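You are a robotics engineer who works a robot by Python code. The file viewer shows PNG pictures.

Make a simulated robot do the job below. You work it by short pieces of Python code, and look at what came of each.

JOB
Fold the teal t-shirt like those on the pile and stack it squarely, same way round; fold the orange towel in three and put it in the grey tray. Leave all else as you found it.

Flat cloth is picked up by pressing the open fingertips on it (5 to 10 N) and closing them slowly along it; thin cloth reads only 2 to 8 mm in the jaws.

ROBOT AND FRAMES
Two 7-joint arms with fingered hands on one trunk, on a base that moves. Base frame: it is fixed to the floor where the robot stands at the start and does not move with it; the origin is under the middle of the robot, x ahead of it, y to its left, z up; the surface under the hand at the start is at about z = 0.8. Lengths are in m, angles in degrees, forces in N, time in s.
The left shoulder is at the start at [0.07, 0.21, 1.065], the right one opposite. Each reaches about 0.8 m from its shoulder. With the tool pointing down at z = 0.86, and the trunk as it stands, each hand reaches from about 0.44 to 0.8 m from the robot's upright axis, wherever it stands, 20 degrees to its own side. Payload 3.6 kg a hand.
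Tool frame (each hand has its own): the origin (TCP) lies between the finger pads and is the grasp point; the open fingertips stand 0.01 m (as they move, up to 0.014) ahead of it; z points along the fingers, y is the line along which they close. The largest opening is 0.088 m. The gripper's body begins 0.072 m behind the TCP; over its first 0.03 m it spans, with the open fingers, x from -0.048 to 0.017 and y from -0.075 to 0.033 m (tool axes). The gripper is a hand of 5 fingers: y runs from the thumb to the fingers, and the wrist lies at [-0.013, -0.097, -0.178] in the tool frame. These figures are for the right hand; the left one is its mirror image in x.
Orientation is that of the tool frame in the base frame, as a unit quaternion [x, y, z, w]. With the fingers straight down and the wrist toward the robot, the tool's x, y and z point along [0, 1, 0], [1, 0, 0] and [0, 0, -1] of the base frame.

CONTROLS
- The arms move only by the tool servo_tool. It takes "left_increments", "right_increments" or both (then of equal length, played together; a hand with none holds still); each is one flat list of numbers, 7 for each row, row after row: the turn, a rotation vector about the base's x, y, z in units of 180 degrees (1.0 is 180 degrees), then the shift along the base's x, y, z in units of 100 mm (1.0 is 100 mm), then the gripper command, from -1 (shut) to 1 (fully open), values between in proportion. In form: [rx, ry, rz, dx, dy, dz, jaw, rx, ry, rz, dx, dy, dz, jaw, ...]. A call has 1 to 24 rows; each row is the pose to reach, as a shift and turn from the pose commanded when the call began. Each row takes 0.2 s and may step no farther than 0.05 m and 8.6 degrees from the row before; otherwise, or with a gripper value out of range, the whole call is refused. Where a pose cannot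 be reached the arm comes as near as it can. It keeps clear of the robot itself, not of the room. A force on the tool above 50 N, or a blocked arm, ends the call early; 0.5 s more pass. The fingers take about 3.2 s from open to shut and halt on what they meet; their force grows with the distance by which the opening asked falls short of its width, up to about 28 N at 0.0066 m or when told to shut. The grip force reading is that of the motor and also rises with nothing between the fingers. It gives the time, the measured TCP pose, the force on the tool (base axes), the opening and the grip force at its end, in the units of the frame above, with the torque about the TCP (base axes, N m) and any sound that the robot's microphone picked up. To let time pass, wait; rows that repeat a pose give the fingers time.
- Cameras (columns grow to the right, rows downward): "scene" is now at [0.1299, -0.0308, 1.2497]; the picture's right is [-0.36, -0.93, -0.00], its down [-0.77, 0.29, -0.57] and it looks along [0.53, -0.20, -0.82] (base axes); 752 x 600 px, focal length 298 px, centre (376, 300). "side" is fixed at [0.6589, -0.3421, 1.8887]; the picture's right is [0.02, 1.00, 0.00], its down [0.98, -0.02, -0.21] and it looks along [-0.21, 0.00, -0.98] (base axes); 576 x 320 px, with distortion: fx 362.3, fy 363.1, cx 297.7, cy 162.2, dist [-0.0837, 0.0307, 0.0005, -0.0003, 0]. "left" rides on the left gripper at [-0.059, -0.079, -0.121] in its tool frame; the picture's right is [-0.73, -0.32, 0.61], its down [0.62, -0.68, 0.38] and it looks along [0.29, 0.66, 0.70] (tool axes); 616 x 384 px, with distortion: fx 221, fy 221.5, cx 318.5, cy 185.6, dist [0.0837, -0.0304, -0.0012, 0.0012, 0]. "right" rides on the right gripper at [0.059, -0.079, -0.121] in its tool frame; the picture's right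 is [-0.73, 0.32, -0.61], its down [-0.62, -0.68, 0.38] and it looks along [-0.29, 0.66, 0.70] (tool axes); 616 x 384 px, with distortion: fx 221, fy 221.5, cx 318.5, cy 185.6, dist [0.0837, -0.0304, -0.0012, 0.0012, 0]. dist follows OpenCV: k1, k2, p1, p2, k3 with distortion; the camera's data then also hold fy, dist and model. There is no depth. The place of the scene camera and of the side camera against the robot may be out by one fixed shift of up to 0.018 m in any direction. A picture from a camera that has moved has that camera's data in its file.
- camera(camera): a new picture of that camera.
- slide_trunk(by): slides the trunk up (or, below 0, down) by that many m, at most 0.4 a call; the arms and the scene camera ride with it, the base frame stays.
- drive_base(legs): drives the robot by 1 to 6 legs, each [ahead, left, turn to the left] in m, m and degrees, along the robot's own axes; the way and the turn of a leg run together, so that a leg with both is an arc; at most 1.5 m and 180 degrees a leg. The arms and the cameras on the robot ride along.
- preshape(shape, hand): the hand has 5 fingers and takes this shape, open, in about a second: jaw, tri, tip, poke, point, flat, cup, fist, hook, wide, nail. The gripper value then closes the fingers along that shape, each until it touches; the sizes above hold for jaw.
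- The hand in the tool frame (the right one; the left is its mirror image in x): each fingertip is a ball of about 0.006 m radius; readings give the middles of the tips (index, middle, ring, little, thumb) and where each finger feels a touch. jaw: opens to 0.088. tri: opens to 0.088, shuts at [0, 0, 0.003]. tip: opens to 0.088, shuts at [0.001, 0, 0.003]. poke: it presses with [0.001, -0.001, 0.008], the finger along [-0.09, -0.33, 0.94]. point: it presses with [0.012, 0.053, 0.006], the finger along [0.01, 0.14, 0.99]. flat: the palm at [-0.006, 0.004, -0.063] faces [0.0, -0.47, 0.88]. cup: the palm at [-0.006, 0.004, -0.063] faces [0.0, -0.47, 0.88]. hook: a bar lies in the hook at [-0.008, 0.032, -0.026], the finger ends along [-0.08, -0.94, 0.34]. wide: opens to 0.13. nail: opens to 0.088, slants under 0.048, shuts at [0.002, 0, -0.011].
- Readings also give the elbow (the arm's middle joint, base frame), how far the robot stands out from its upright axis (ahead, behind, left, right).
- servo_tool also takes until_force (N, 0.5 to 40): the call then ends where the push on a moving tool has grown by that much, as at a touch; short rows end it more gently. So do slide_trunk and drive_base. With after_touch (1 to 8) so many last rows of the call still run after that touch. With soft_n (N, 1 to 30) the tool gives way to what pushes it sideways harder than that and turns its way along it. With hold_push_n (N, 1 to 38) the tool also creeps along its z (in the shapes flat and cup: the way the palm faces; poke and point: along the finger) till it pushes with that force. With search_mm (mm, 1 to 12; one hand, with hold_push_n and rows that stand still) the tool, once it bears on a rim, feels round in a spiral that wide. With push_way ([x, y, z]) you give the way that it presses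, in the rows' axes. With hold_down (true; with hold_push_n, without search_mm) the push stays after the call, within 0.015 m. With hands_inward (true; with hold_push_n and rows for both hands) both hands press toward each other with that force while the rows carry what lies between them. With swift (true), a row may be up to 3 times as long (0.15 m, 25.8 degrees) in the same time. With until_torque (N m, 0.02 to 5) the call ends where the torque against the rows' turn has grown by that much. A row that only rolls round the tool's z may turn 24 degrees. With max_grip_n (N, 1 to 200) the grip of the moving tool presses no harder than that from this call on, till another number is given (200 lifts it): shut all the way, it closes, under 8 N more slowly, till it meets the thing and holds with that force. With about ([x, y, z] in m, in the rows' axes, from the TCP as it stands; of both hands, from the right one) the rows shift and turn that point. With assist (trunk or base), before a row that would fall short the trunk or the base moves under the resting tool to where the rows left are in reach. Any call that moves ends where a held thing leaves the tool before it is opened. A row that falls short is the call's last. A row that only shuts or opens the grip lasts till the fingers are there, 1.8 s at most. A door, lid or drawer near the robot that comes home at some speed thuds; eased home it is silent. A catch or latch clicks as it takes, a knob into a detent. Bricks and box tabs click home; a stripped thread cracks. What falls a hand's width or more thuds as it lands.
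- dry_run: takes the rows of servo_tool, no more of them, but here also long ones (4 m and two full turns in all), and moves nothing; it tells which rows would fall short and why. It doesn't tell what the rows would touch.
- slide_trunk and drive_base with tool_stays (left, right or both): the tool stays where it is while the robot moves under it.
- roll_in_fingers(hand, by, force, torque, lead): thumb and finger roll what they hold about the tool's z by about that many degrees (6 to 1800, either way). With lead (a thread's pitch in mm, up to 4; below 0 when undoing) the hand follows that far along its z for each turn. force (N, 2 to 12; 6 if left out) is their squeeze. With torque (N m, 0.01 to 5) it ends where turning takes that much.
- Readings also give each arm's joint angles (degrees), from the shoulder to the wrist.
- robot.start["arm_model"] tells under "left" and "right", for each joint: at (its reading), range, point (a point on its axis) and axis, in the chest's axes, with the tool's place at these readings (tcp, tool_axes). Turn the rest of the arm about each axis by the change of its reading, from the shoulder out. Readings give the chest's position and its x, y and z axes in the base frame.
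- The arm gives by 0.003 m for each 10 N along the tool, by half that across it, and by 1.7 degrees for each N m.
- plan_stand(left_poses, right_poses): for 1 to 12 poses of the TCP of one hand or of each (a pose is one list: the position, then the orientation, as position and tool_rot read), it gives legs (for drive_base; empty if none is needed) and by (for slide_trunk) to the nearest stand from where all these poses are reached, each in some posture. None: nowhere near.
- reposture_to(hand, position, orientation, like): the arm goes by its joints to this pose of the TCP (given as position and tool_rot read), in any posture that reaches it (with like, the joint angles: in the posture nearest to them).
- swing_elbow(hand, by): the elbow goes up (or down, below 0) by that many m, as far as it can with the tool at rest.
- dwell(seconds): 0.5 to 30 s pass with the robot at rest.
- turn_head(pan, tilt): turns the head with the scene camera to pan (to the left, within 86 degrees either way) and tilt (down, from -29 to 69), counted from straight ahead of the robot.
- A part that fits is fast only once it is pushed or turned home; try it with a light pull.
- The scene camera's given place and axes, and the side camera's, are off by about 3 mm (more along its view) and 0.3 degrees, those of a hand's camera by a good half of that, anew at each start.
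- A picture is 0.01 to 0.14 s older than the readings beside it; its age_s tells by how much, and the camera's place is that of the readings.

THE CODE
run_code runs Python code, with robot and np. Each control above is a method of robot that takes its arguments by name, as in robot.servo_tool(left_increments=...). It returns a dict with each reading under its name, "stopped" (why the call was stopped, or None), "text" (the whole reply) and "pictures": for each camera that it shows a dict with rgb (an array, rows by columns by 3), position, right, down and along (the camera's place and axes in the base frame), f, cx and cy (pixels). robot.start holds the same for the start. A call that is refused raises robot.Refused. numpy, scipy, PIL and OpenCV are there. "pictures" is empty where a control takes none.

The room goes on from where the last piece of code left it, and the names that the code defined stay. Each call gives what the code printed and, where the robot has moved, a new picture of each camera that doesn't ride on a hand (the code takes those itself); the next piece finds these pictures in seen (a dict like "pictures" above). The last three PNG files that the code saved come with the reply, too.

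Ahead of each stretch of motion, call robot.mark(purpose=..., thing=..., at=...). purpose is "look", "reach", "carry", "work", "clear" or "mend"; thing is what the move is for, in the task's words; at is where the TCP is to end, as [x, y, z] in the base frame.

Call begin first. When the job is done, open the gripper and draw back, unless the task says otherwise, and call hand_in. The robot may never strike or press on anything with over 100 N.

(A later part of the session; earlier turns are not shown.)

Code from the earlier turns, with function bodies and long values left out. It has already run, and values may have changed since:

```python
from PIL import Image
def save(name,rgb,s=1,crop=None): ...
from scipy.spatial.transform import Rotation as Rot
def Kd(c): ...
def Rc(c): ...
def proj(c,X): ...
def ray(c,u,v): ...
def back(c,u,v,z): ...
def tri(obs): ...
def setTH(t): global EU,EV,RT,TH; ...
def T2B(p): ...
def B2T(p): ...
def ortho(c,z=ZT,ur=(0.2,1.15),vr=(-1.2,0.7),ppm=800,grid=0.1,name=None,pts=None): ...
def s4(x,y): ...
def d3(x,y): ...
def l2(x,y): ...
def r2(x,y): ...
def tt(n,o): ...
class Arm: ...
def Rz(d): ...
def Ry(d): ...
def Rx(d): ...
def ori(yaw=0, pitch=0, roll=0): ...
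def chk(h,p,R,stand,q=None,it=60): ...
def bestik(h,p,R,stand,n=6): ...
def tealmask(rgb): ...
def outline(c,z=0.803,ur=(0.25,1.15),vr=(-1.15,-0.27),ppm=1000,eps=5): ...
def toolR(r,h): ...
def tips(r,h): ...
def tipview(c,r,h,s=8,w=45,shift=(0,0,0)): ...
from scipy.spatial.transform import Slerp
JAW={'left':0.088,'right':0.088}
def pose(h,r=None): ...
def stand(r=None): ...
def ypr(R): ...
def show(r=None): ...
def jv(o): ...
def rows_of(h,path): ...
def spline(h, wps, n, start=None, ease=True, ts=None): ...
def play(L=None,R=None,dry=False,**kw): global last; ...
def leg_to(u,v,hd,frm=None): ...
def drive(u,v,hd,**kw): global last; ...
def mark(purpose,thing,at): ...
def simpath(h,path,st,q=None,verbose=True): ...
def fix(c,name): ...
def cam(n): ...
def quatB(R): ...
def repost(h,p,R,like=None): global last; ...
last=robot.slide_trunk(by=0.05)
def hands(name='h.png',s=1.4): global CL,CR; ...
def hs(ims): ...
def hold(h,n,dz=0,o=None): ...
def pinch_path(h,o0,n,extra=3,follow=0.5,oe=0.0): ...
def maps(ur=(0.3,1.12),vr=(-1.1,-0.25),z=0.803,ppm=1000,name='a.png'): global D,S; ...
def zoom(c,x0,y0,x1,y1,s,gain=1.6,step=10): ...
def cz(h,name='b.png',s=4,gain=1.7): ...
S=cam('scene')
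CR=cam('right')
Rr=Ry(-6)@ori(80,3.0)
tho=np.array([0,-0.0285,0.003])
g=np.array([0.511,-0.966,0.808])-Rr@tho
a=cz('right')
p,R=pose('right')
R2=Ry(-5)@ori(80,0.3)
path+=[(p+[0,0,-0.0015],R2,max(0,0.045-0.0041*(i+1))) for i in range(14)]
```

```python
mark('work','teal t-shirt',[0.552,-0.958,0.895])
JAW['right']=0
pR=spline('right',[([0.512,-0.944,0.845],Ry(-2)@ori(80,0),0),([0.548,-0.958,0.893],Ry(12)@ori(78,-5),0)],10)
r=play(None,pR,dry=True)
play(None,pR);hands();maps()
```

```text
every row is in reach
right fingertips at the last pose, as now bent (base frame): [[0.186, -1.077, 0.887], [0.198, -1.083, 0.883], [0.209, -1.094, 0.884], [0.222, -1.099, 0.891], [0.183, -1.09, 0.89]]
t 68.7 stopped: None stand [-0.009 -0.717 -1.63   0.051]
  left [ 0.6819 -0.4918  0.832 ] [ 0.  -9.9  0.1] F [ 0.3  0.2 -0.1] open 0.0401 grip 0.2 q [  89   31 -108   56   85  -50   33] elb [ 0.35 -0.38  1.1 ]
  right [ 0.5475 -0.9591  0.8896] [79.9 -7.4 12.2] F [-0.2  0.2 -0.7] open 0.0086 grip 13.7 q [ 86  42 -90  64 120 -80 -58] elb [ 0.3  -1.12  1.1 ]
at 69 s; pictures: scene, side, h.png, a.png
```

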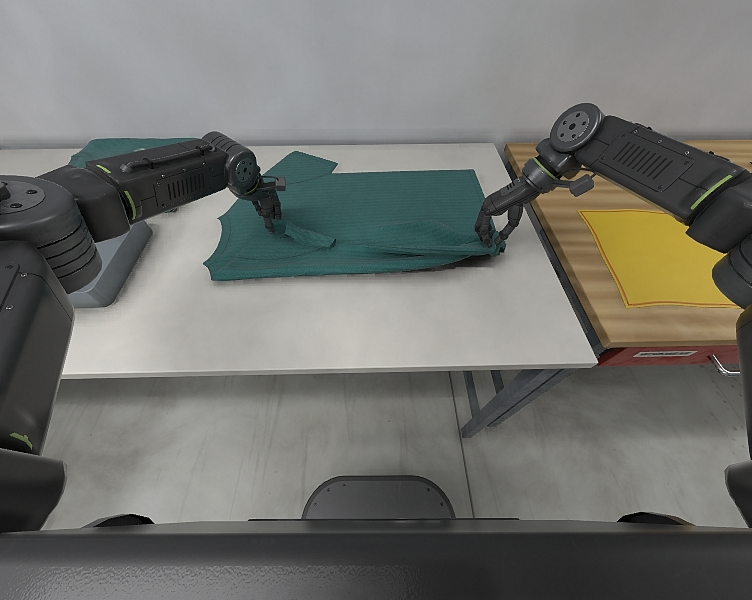

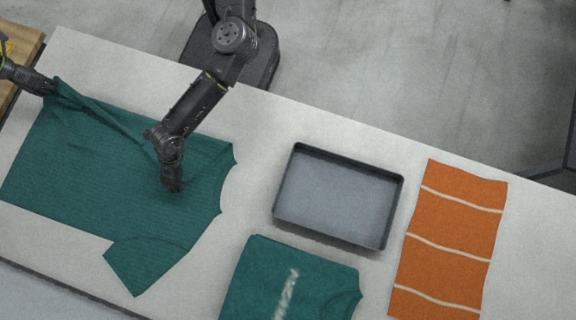

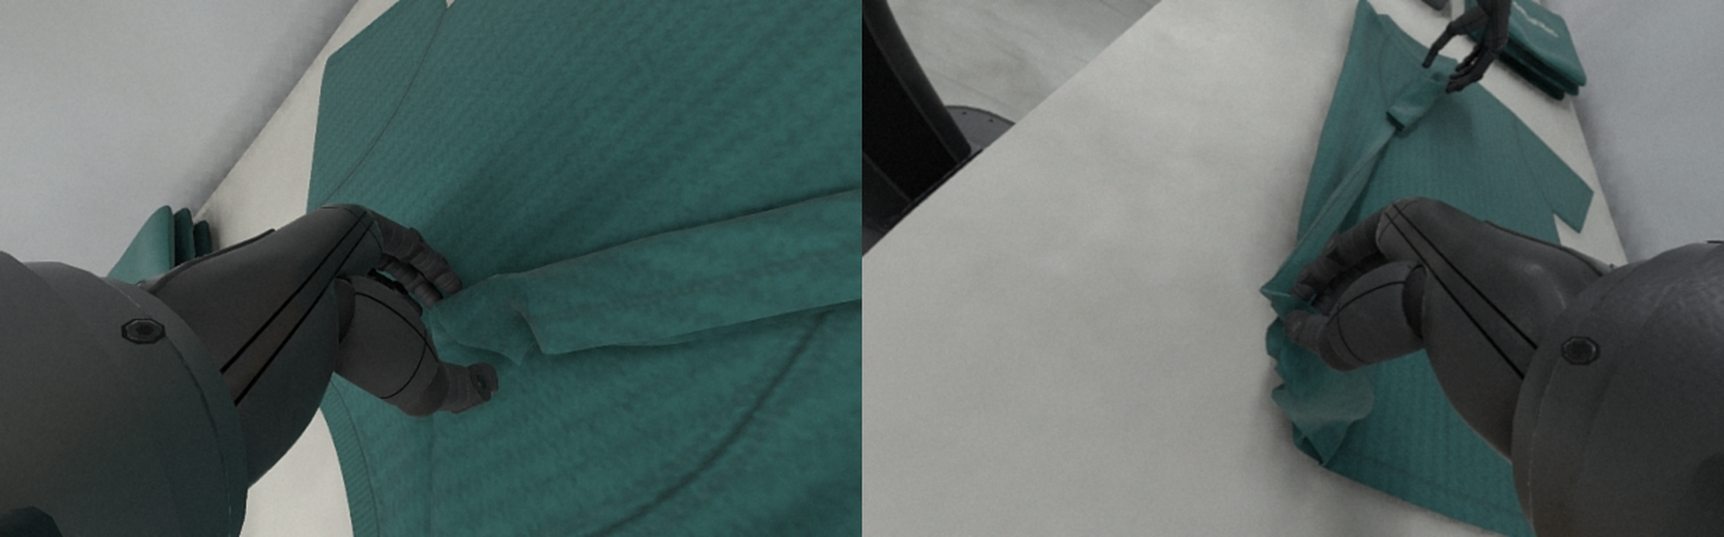

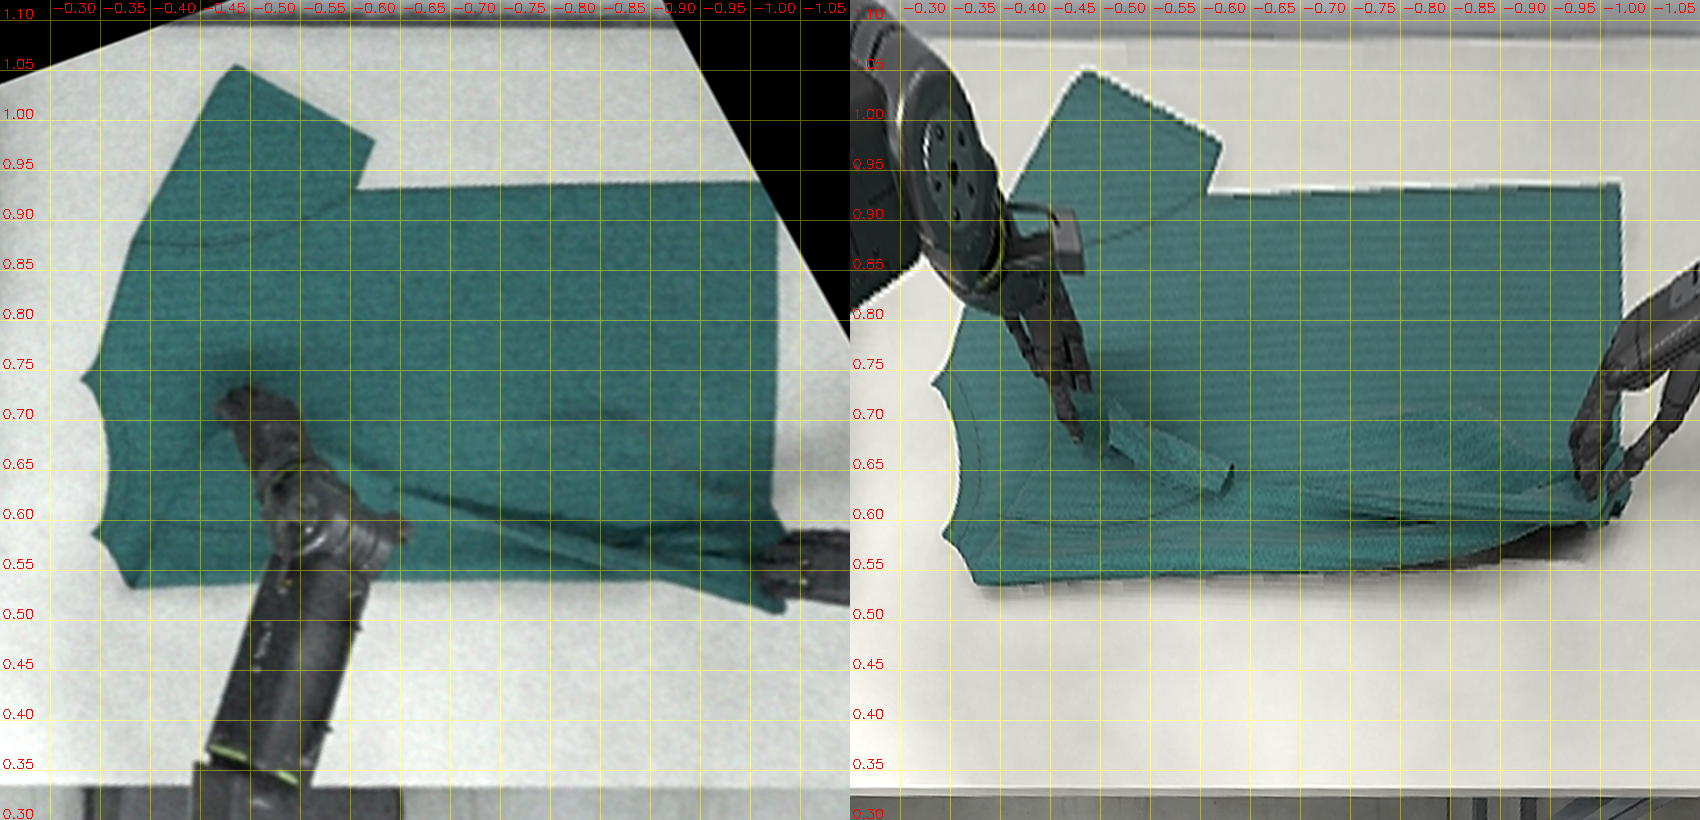

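```python
Image.fromarray(hs([zoom(CR,240,100,420,360,4,1.7,20),zoom(S,400,170,530,290,8)])).save('b.png')
```

```text
at 69 s; pictures: b.png
```

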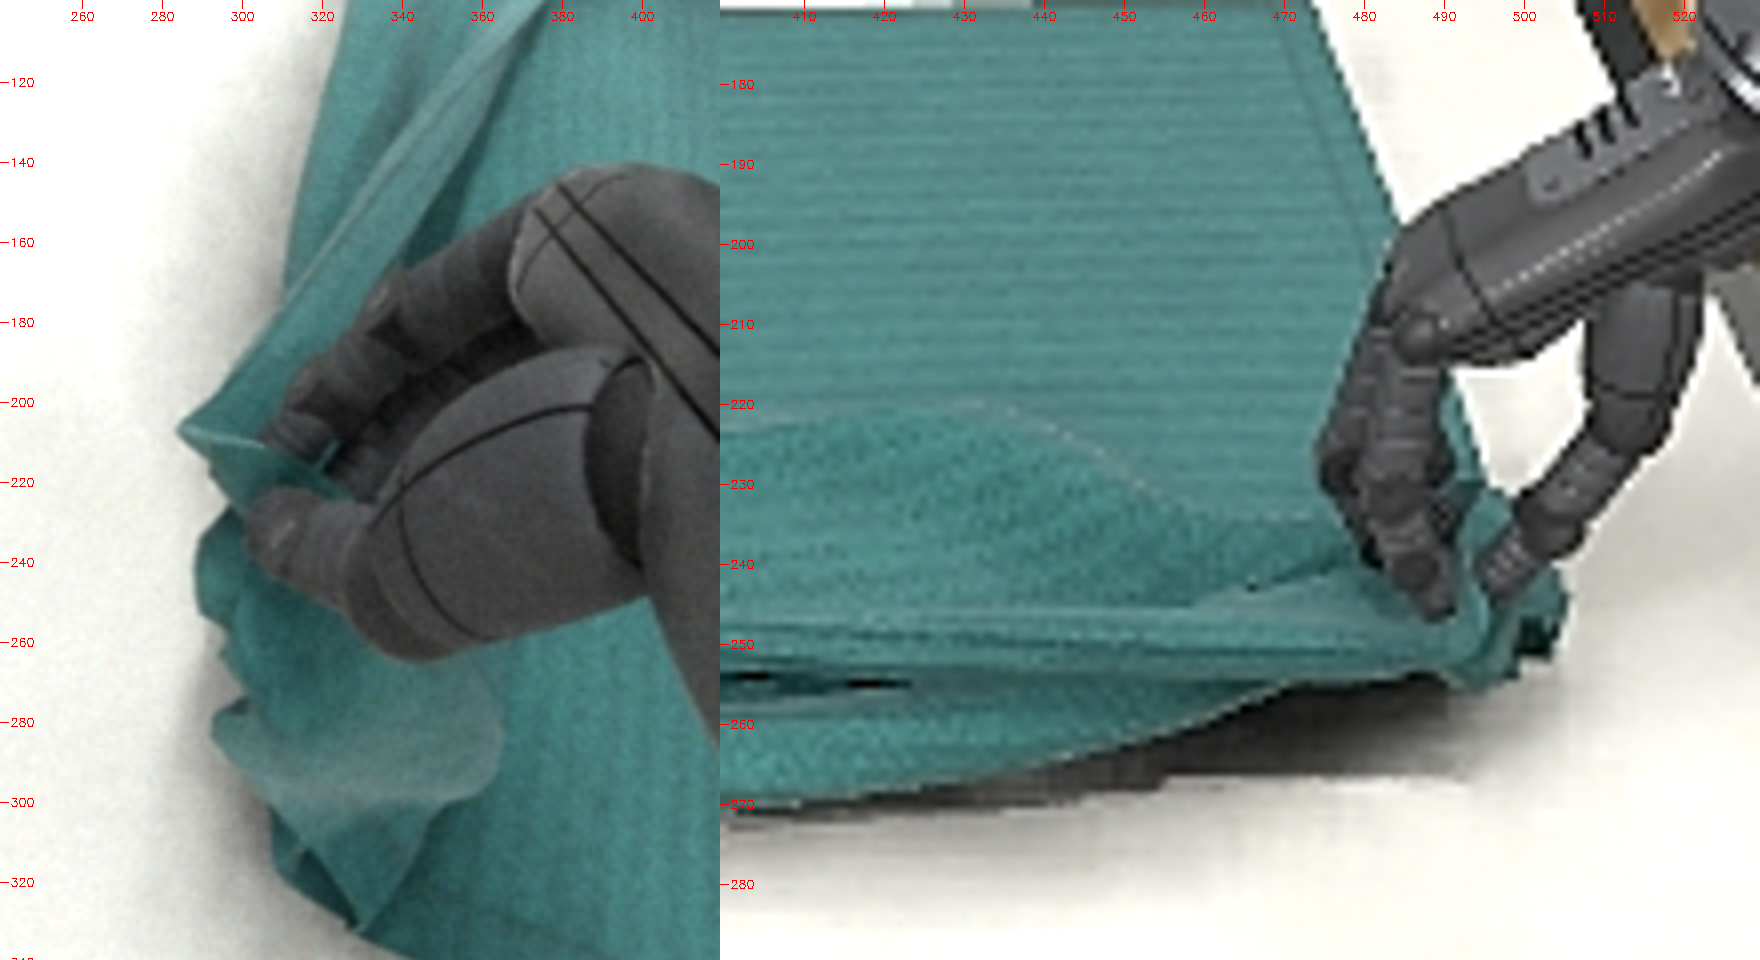

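```python
mark('work','teal t-shirt',[0.605,-0.955,0.838])
pR=spline('right',[([0.585,-0.957,0.868],Ry(11)@ori(76,-3),0),([0.612,-0.955,0.838],Ry(7)@ori(74,0),0)],8)
r=play(None,pR,dry=True)
play(None,pR);hands();maps()
Image.fromarray(hs([zoom(CR,240,100,420,360,4,1.7,20),zoom(S,400,170,530,290,8)])).save('b.png')
```

```text
every row is in reach
right fingertips at the last pose, as now bent (base frame): [[0.248, -1.095, 0.836], [0.26, -1.104, 0.834], [0.27, -1.114, 0.835], [0.283, -1.121, 0.844], [0.245, -1.108, 0.838]]
t 71.1 stopped: None stand [-0.009 -0.717 -1.63   0.051]
  left [ 0.6817 -0.4917  0.8318] [-0.  -9.9  0.1] F [0.  0.5 0.2] open 0.0401 grip 0.0 q [  89   31 -108   56   85  -50   33] elb [ 0.35 -0.38  1.1 ]
  right [ 0.6126 -0.9544  0.8382] [74.  -1.9  6.7] F [-0.4  0.1  0. ] open 0.0086 grip 13.8 q [ 82  30 -94  41 127 -72 -72] elb [ 0.33 -1.07  1.07]
at 71 s; pictures: scene, side, h.png, a.png, b.png
```

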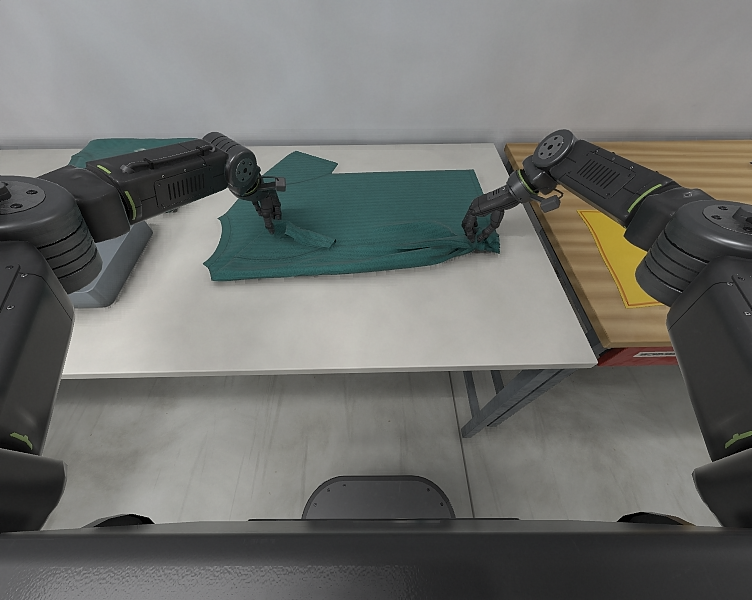

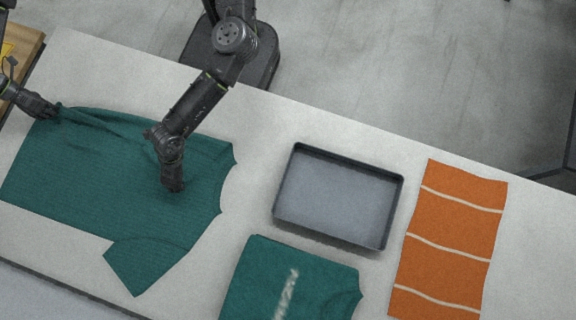

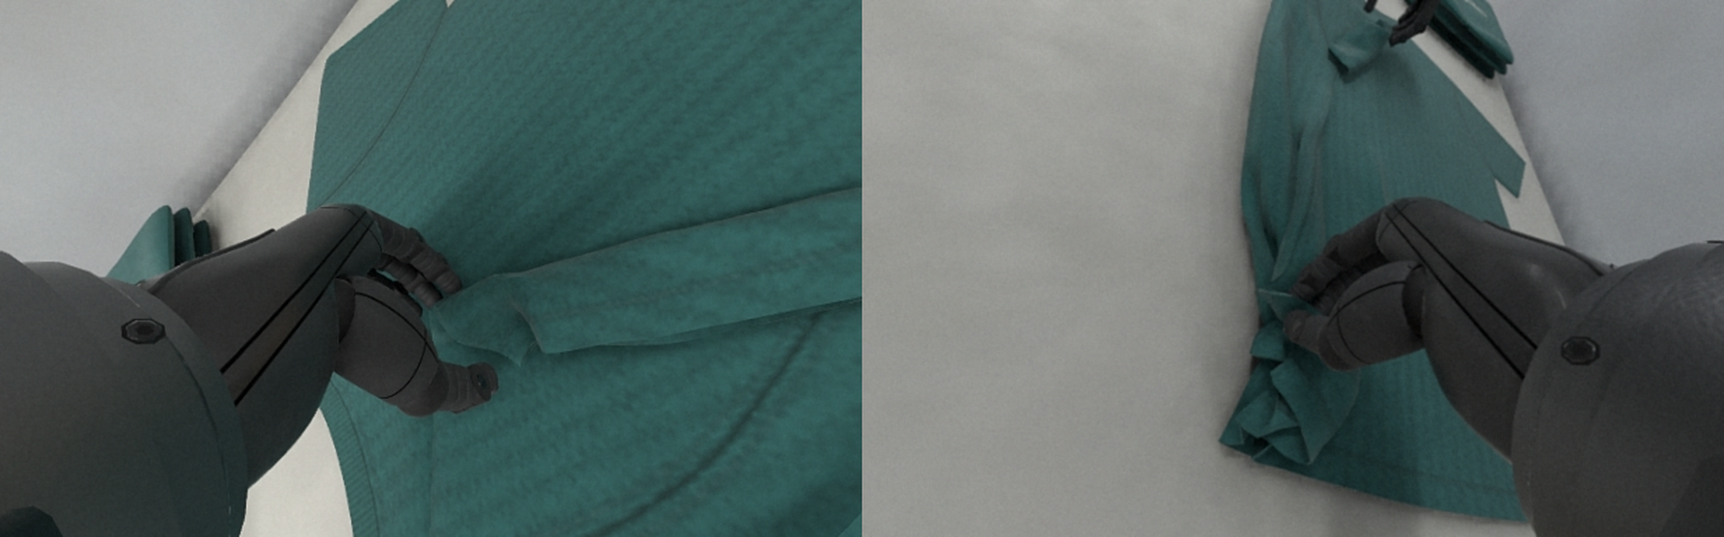

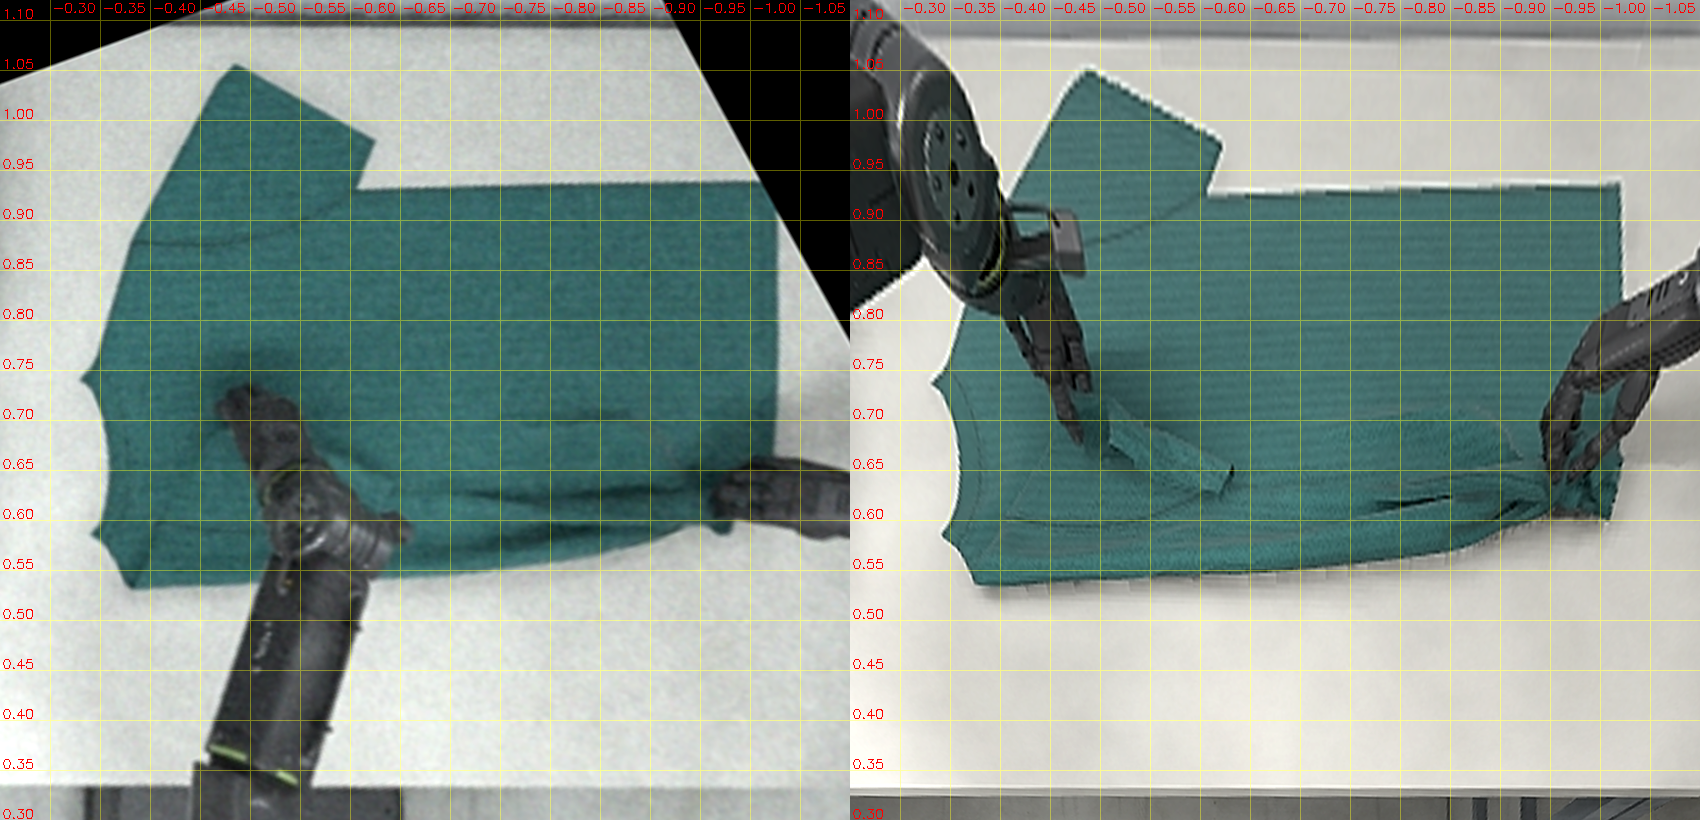

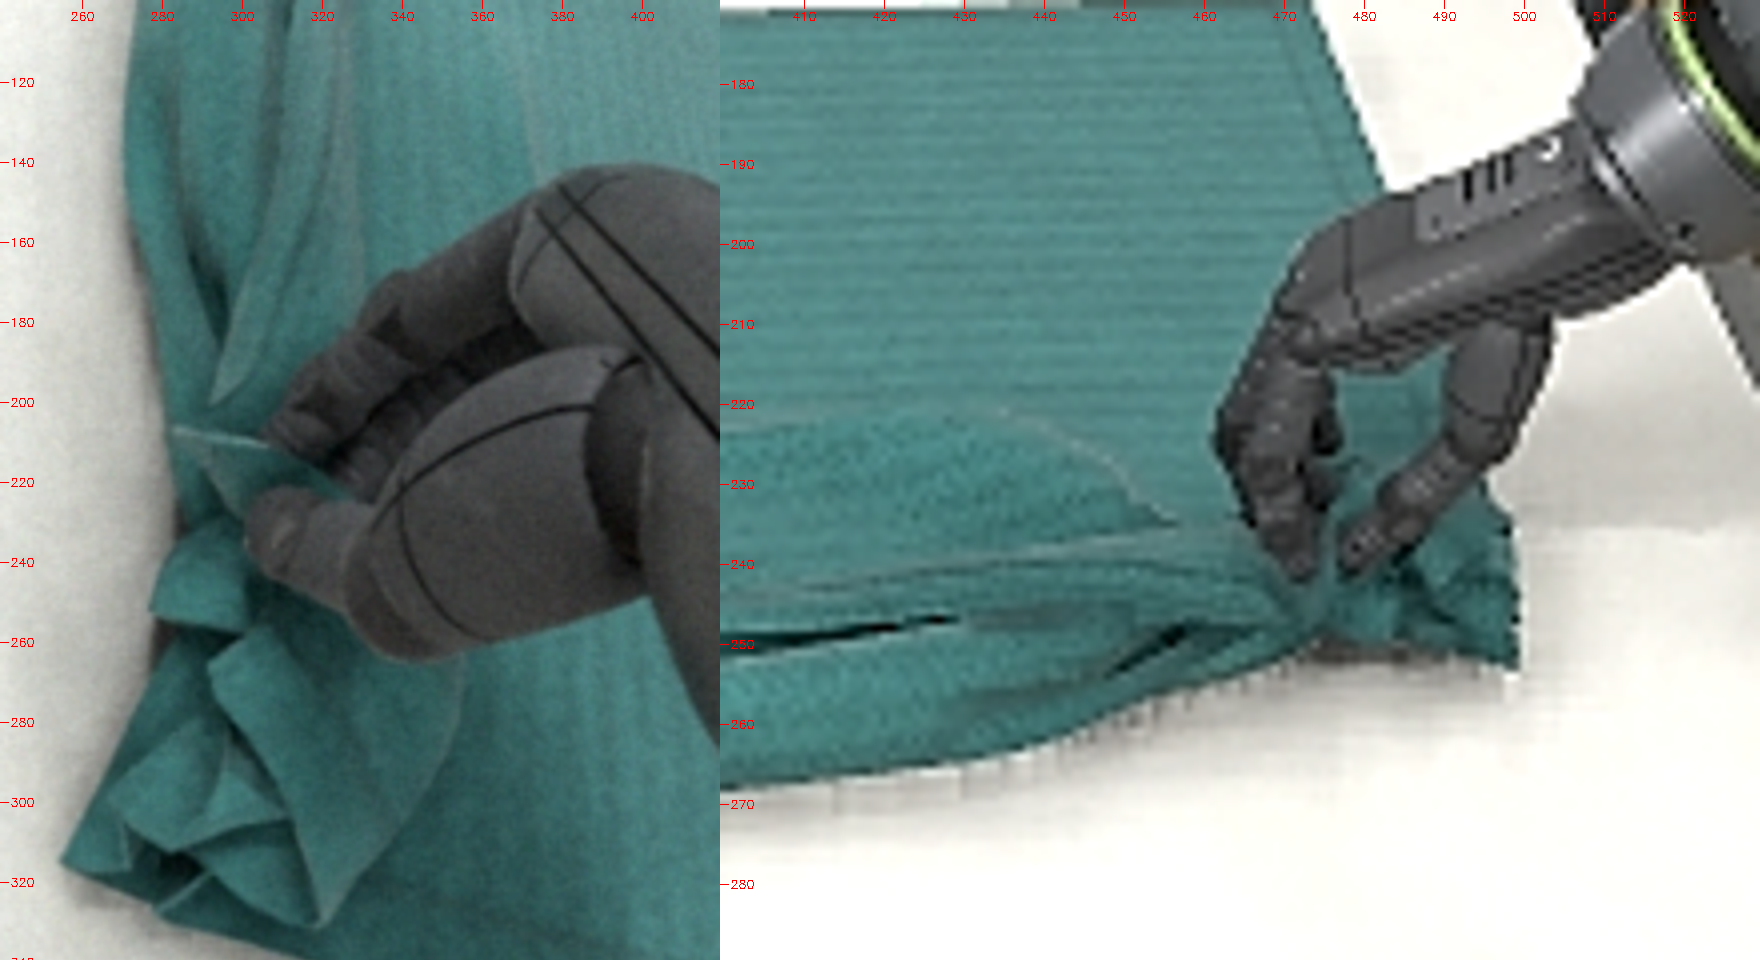

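```python
for su in (0.0,0.12,0.16,0.2):
    stn=(su,-0.717,-1.63,0.05)
    print('stand',su)
    for p,R in (((0.73,-0.93,0.81),ori(-50)),((0.73,-0.93,0.81),ori(-60)),((0.72,-0.93,0.815),ori(-45,25))):
        q,ep,er=chk('left',p,R,stn,np.radians(last['left_joint angles']));print('  L',p,np.degrees(q).round(),round(ep,3),round(er,1))
    for p,R in (((0.48,-0.93,0.90),ori(78)),((0.55,-0.95,0.87),Ry(10)@ori(78)),((0.645,-0.96,0.835),Ry(35)@ori(80))):
        q,ep,er=chk('right',p,R,stn,np.radians(last['right_joint angles']));print('  R',p,np.degrees(q).round(),round(ep,3),round(er,1))
```

```text
stand 0.0
  L (0.73, -0.93, 0.81) [ 73. -20. -91.  10.  98. -38. -23.] 0.112 4.4
  L (0.73, -0.93, 0.81) [ 71. -13. -87.  19.  96. -43. -30.] 0.14 4.8
  L (0.72, -0.93, 0.815) [ 68. -20. -72.   7. 101. -15. -45.] 0.064 4.2
  R (0.48, -0.93, 0.9) [ 80.  61. -84. 101. 111. -61. -47.] 0.0 0.0
  R (0.55, -0.95, 0.87) [ 81.  44. -88.  68. 121. -73. -60.] 0.0 0.0
  R (0.645, -0.96, 0.835) [  90.   21. -130.   32.  161.  -78.  -72.] 0.06 16.6
stand 0.12
  L (0.73, -0.93, 0.81) [ 75. -20. -90.  26.  81. -42.  -2.] 0.006 0.9
  L (0.73, -0.93, 0.81) [ 76. -20. -90.  23.  92. -43. -21.] 0.011 1.5
  L (0.72, -0.93, 0.815) [ 66.  -2. -89.  61.  24. -27.  51.] 0.0 0.0
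  R (0.48, -0.93, 0.9) [ 77.  79. -84. 129. 105. -55. -37.] 0.0 0.0
  R (0.55, -0.95, 0.87) [ 77.  65. -86. 104. 115. -64. -47.] 0.0 0.0
  R (0.645, -0.96, 0.835) [  95.   31. -134.   53.  161.  -78.  -71.] 0.015 5.1
stand 0.16
  L (0.73, -0.93, 0.81) [ 73. -12. -87.  46.  65. -47.  15.] 0.0 0.0
  L (0.73, -0.93, 0.81) [ 73. -13. -85.  41.  75. -46.  -5.] 0.0 0.0
  L (0.72, -0.93, 0.815) [ 64.   2. -89.  73.  16. -35.  58.] 0.0 0.0
  R (0.48, -0.93, 0.9) [ 76.  85. -84. 137. 104. -53. -35.] 0.0 0.0
  R (0.55, -0.95, 0.87) [ 75.  72. -86. 113. 113. -62. -44.] 0.0 0.0
  R (0.645, -0.96, 0.835) [  97.   34. -135.   61.  161.  -78.  -71.] 0.004 1.3
stand 0.2
  L (0.73, -0.93, 0.81) [ 73.  -7. -90.  62.  58. -50.  28.] 0.0 0.0
  L (0.73, -0.93, 0.81) [ 73.  -7. -89.  59.  67. -48.  11.] 0.0 0.0
  L (0.72, -0.93, 0.815) [ 62.   4. -90.  83.  11. -42.  63.] 0.0 0.0
  R (0.48, -0.93, 0.9) [ 74.  91. -85. 141. 106. -53. -38.] 0.012 2.1
  R (0.55, -0.95, 0.87) [ 73.  78. -85. 122. 111. -60. -42.] 0.0 0.0
  R (0.645, -0.96, 0.835) [  90.   46. -117.   73.  144.  -78.  -60.] 0.0 0.0
at 71 s; pictures: none, as the robot has not moved
```

```python
mark('mend','teal t-shirt',[0.525,-0.94,0.87])
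pL=spline('left',[([0.675,-0.50,0.875],ori(-5,-5),0.04),([0.60,-0.62,0.92],ori(-25,0),0.06)],10)
pR=spline('right',[([0.575,-0.952,0.862],Ry(4)@ori(76),0),([0.525,-0.94,0.87],Ry(-5)@ori(78),0)],10)
play(pL,pR)
drive(0.16,-0.717,0,tool_stays='right')
pin=np.array([0.735,-0.925,0.822])
pL=spline('left',[(pin+[0.01,0.04,0.06],ori(-50),0.06),(pin,ori(-52),0.06)],12)
r=play(pL,None,dry=True)
hands();maps()
```

```text
t 73.7 stopped: None stand [-0.009 -0.717 -1.63   0.049]
  left [ 0.5998 -0.6202  0.92  ] [-24.9  -0.1  -0.1] F [-0.1 -0.5 -0.2] open 0.0584 grip 0.0 q [ 100   38 -107   93   74  -49   41] elb [ 0.33 -0.35  1.15]
  right [ 0.5241 -0.9402  0.8699] [77.9  1.1 -5.1] F [ 0.8 -0.5 -0.1] open 0.0086 grip 13.5 q [ 87  56 -98  92 117 -51 -58] elb [ 0.24 -1.17  1.1 ]
t 77.8 stopped: None stand [ 0.158 -0.72   0.07   0.051]
  left [ 0.7647 -0.6029  0.9206] [-23.4  -0.2  -0.2] F [-0.3  0.2 -0.5] open 0.0584 grip 0.0 q [ 100   38 -107   93   74  -48   41] elb [ 0.48 -0.34  1.15]
  right [ 0.5231 -0.9408  0.8701] [77.7  1.2 -4.8] F [ 1.1 -0.2 -0.2] open 0.0086 grip 14.2 q [  86   85 -101  132  100  -45  -42] elb [ 0.28 -1.23  1.11]
every row is in reach
left fingertips at the last pose, as now bent (base frame): [[0.38, -1.157, 0.818], [0.394, -1.151, 0.818], [0.407, -1.148, 0.82], [0.418, -1.142, 0.831], [0.363, -1.087, 0.819]]
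at 78 s; pictures: scene, side, h.png, a.png
```

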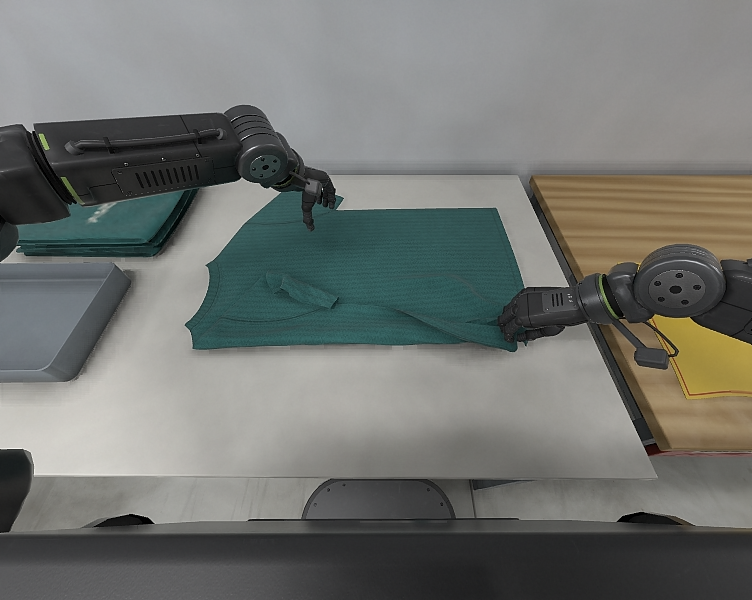

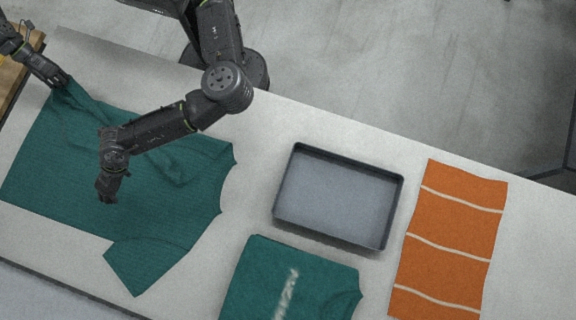

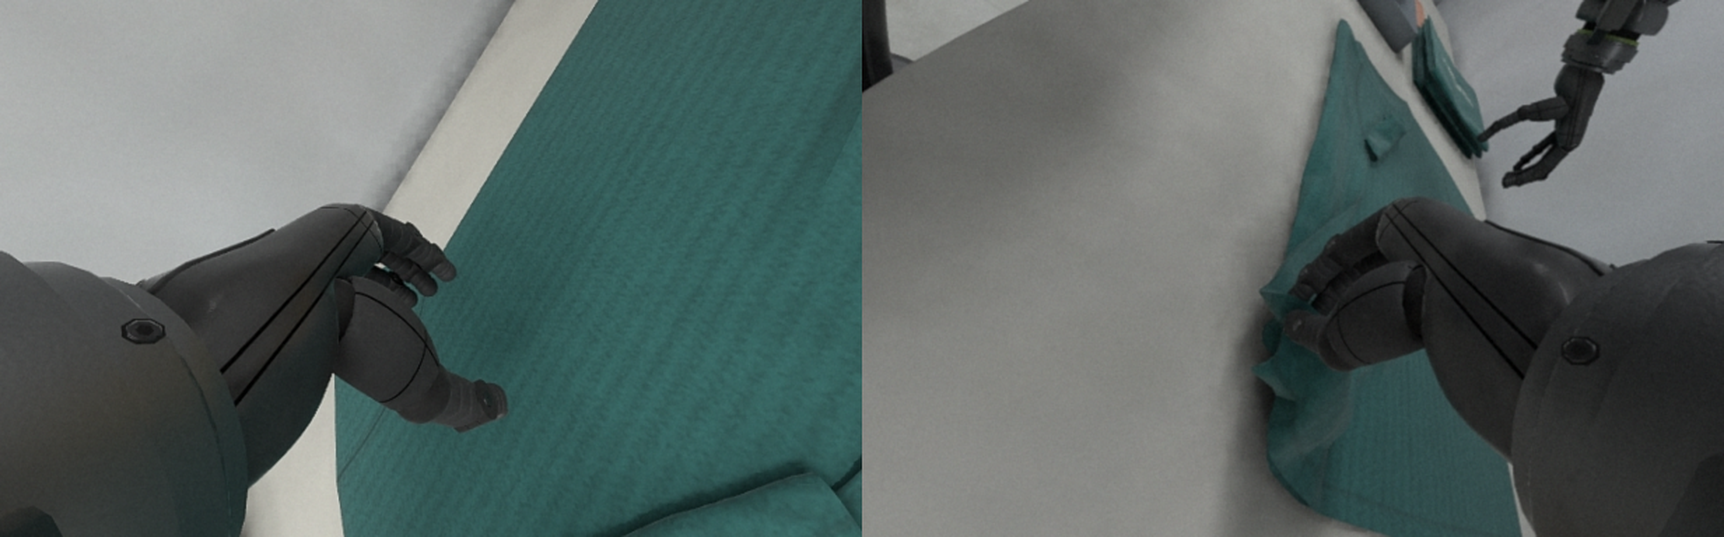

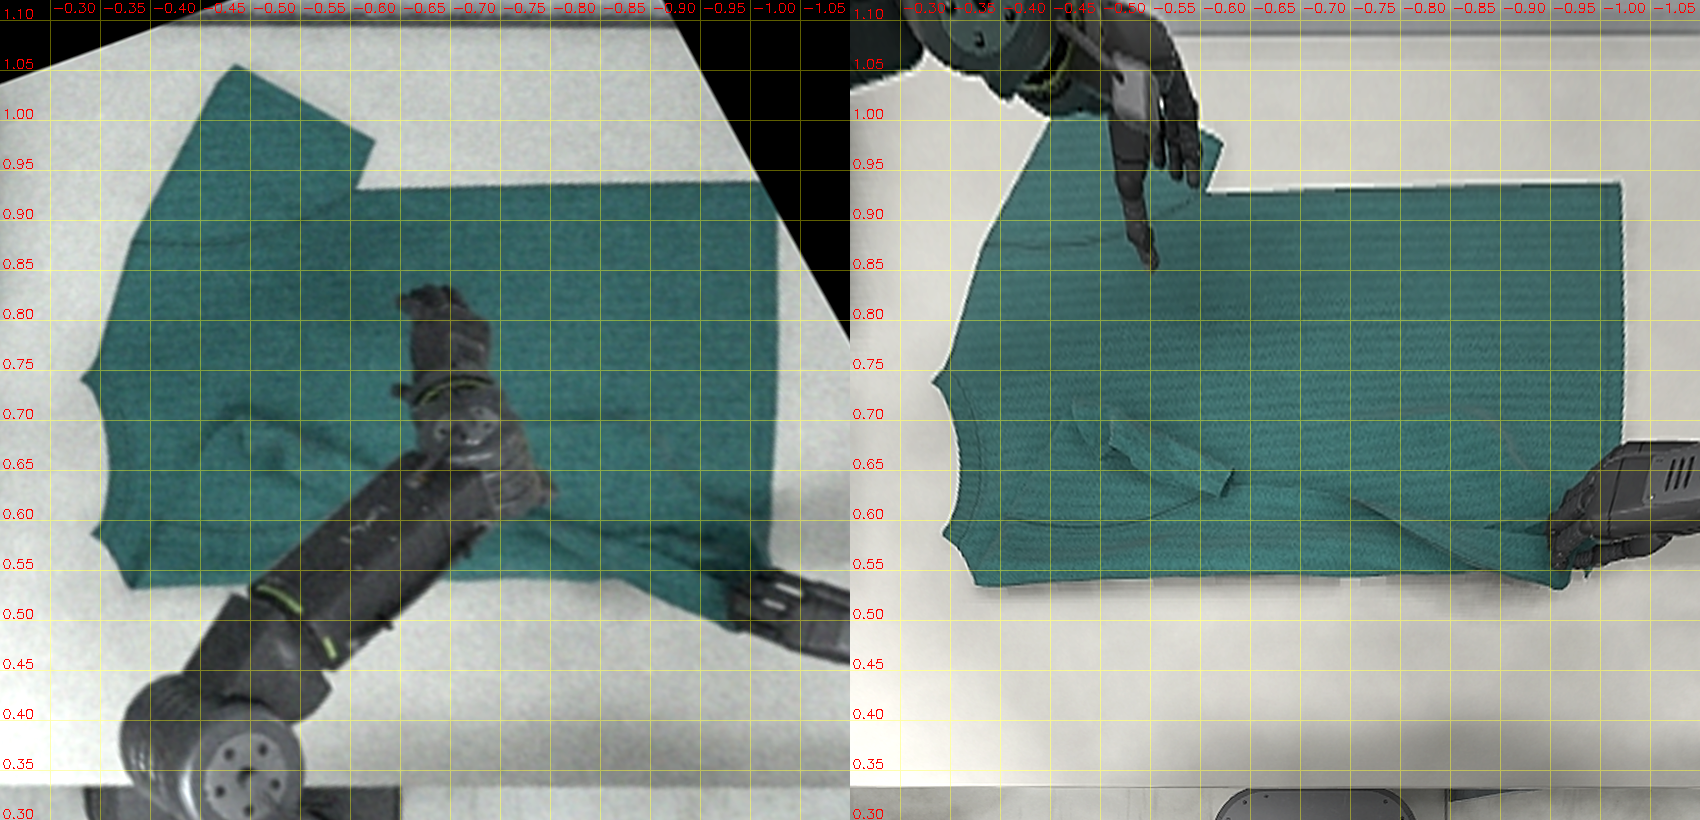

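```python
pin=np.array([0.73,-0.94,0.817])
mark('mend','teal t-shirt',pin)
pL=[(a,b,0.06) for a,b,c in spline('left',[(pin+[0.015,0.04,0.06],ori(-50),0.06),(pin,ori(-52),0.06)],12)]
play(pL,None)
play(hold('left',4,-0.003),None,hold_push_n=9)
mark('mend','teal t-shirt',[0.505,-0.932,0.892])
p,R=pose('right')
path=[(p,R,0)]*2+spline('right',[([0.507,-0.934,0.892],Ry(-5)@ori(78),0)],10)
play(None,path,max_grip_n=2.5)
print(last['right_fingertips'])
hands();maps((0.42,0.85),(-1.08,-0.66),0.803,2000)
```

```text
t 80.9 stopped: None stand [ 0.158 -0.72   0.07   0.052]
  left [ 0.7305 -0.9398  0.8163] [-52.   -0.2   0.1] F [-0.2 -0.2  0. ] open 0.0584 grip 0.1 q [ 77 -18 -95  40  76 -44  10] elb [ 0.5  -0.63  1.05]
  right [ 0.5237 -0.9408  0.8699] [77.7  1.2 -4.8] F [ 0.6  0.  -0.7] open 0.0086 grip 14.3 q [  86   85 -101  132  100  -45  -41] elb [ 0.28 -1.23  1.11]
t 82.4 stopped: None stand [ 0.158 -0.72   0.07   0.052]
  left [ 0.7311 -0.941   0.811 ] [-52.    0.4   0.3] F [ 0.6  1.  11.4] open 0.0584 grip 0.1 q [ 76 -18 -94  38  76 -42   8] elb [ 0.5  -0.63  1.05]
  right [ 0.5231 -0.9407  0.87  ] [77.7  1.2 -4.8] F [ 0.4 -0.4 -0.5] open 0.0086 grip 13.7 q [  86   85 -101  132  100  -45  -41] elb [ 0.28 -1.23  1.11]
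t 85.8 stopped: None stand [ 0.158 -0.72   0.07   0.052]
  left [ 0.7305 -0.9415  0.8114] [-52.    0.2   0.3] F [ 0.7 -1.  11.6] open 0.045 grip 0.5 q [ 76 -18 -94  38  76 -43   8] elb [ 0.5  -0.63  1.05]
  right [ 0.5067 -0.9341  0.892 ] [78.1  1.1 -4.8] F [ 0.8  0.4 -0.3] open 0.0052 grip 2.5 q [ 88  87 -98 136 101 -48 -38] elb [ 0.27 -1.23  1.11]
[[0.0055, 0.0108, 0.0032], [-0.0088, 0.0102, 0.0026], [-0.0233, 0.0049, -0.0001], [-0.0356, 0.0069, -0.0103], [-0.0001, -0.0046, 0.0019]]
at 86 s; pictures: scene, side, h.png, a.png
```

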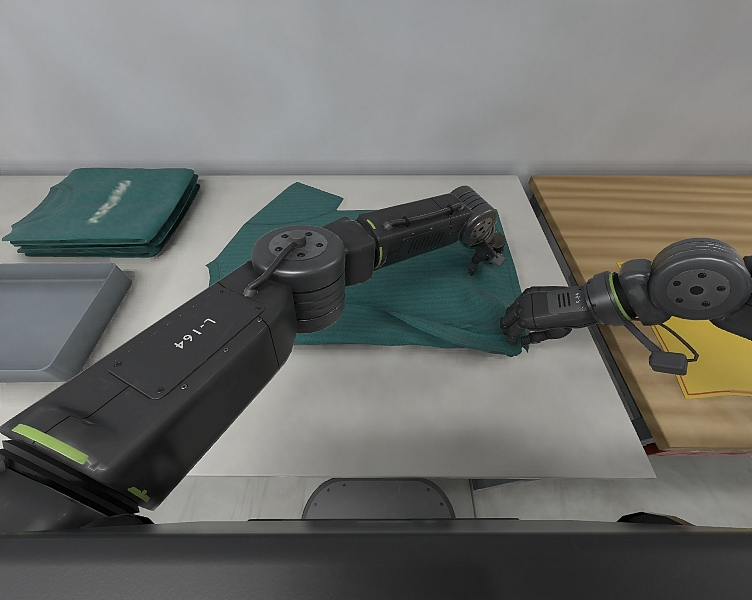

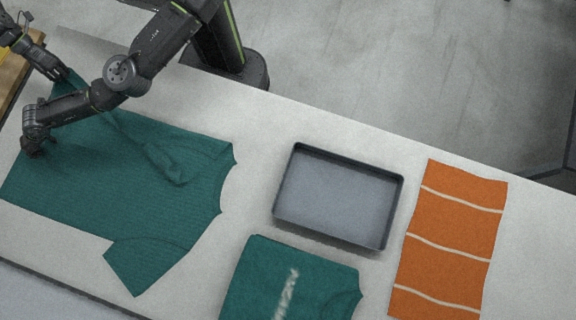

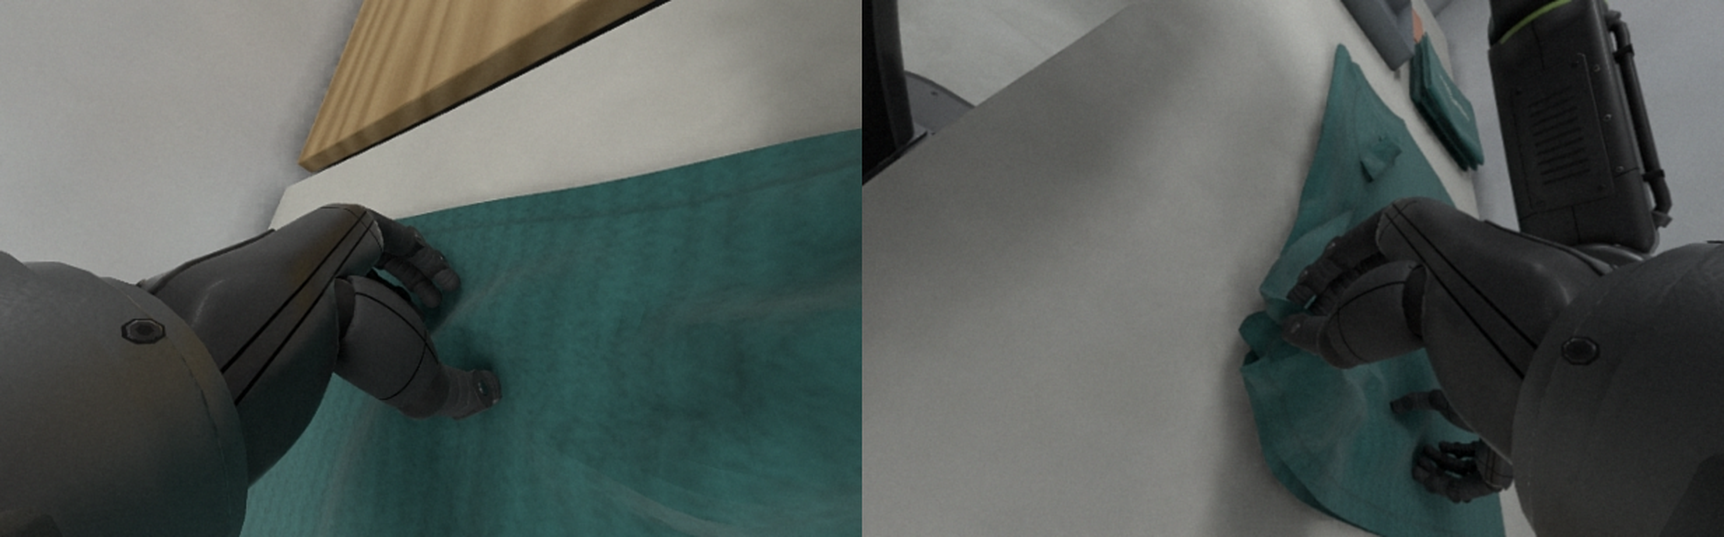

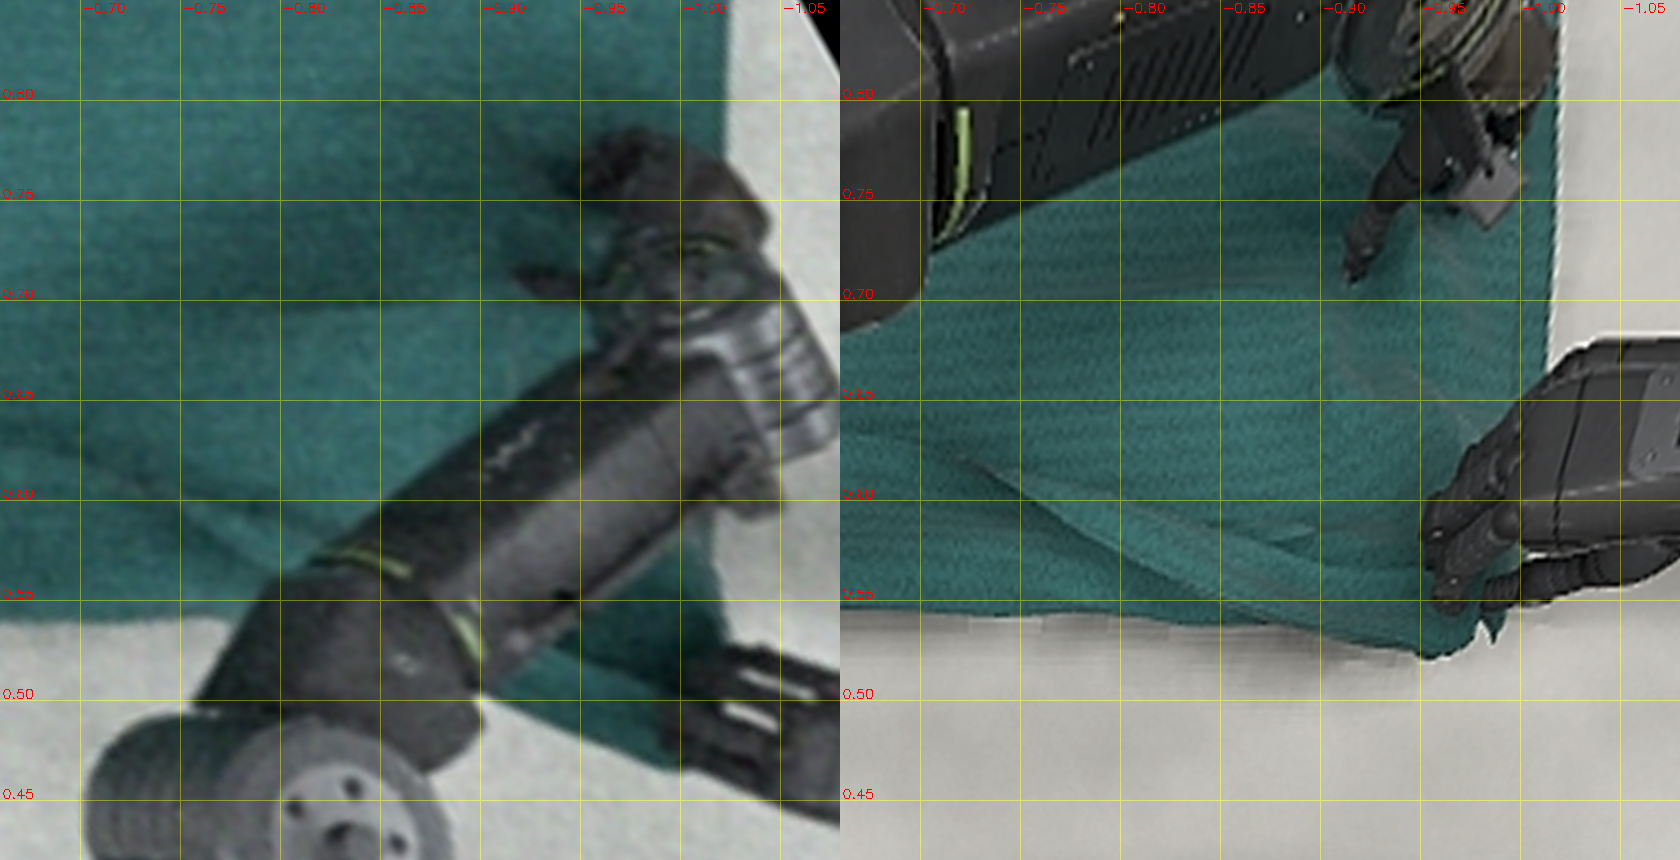

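```python
Image.fromarray(hs([zoom(CR,240,140,420,384,4,2.0,20),zoom(S,420,270,550,390,8)])).save('b.png')
```

```text
at 86 s; pictures: b.png
```

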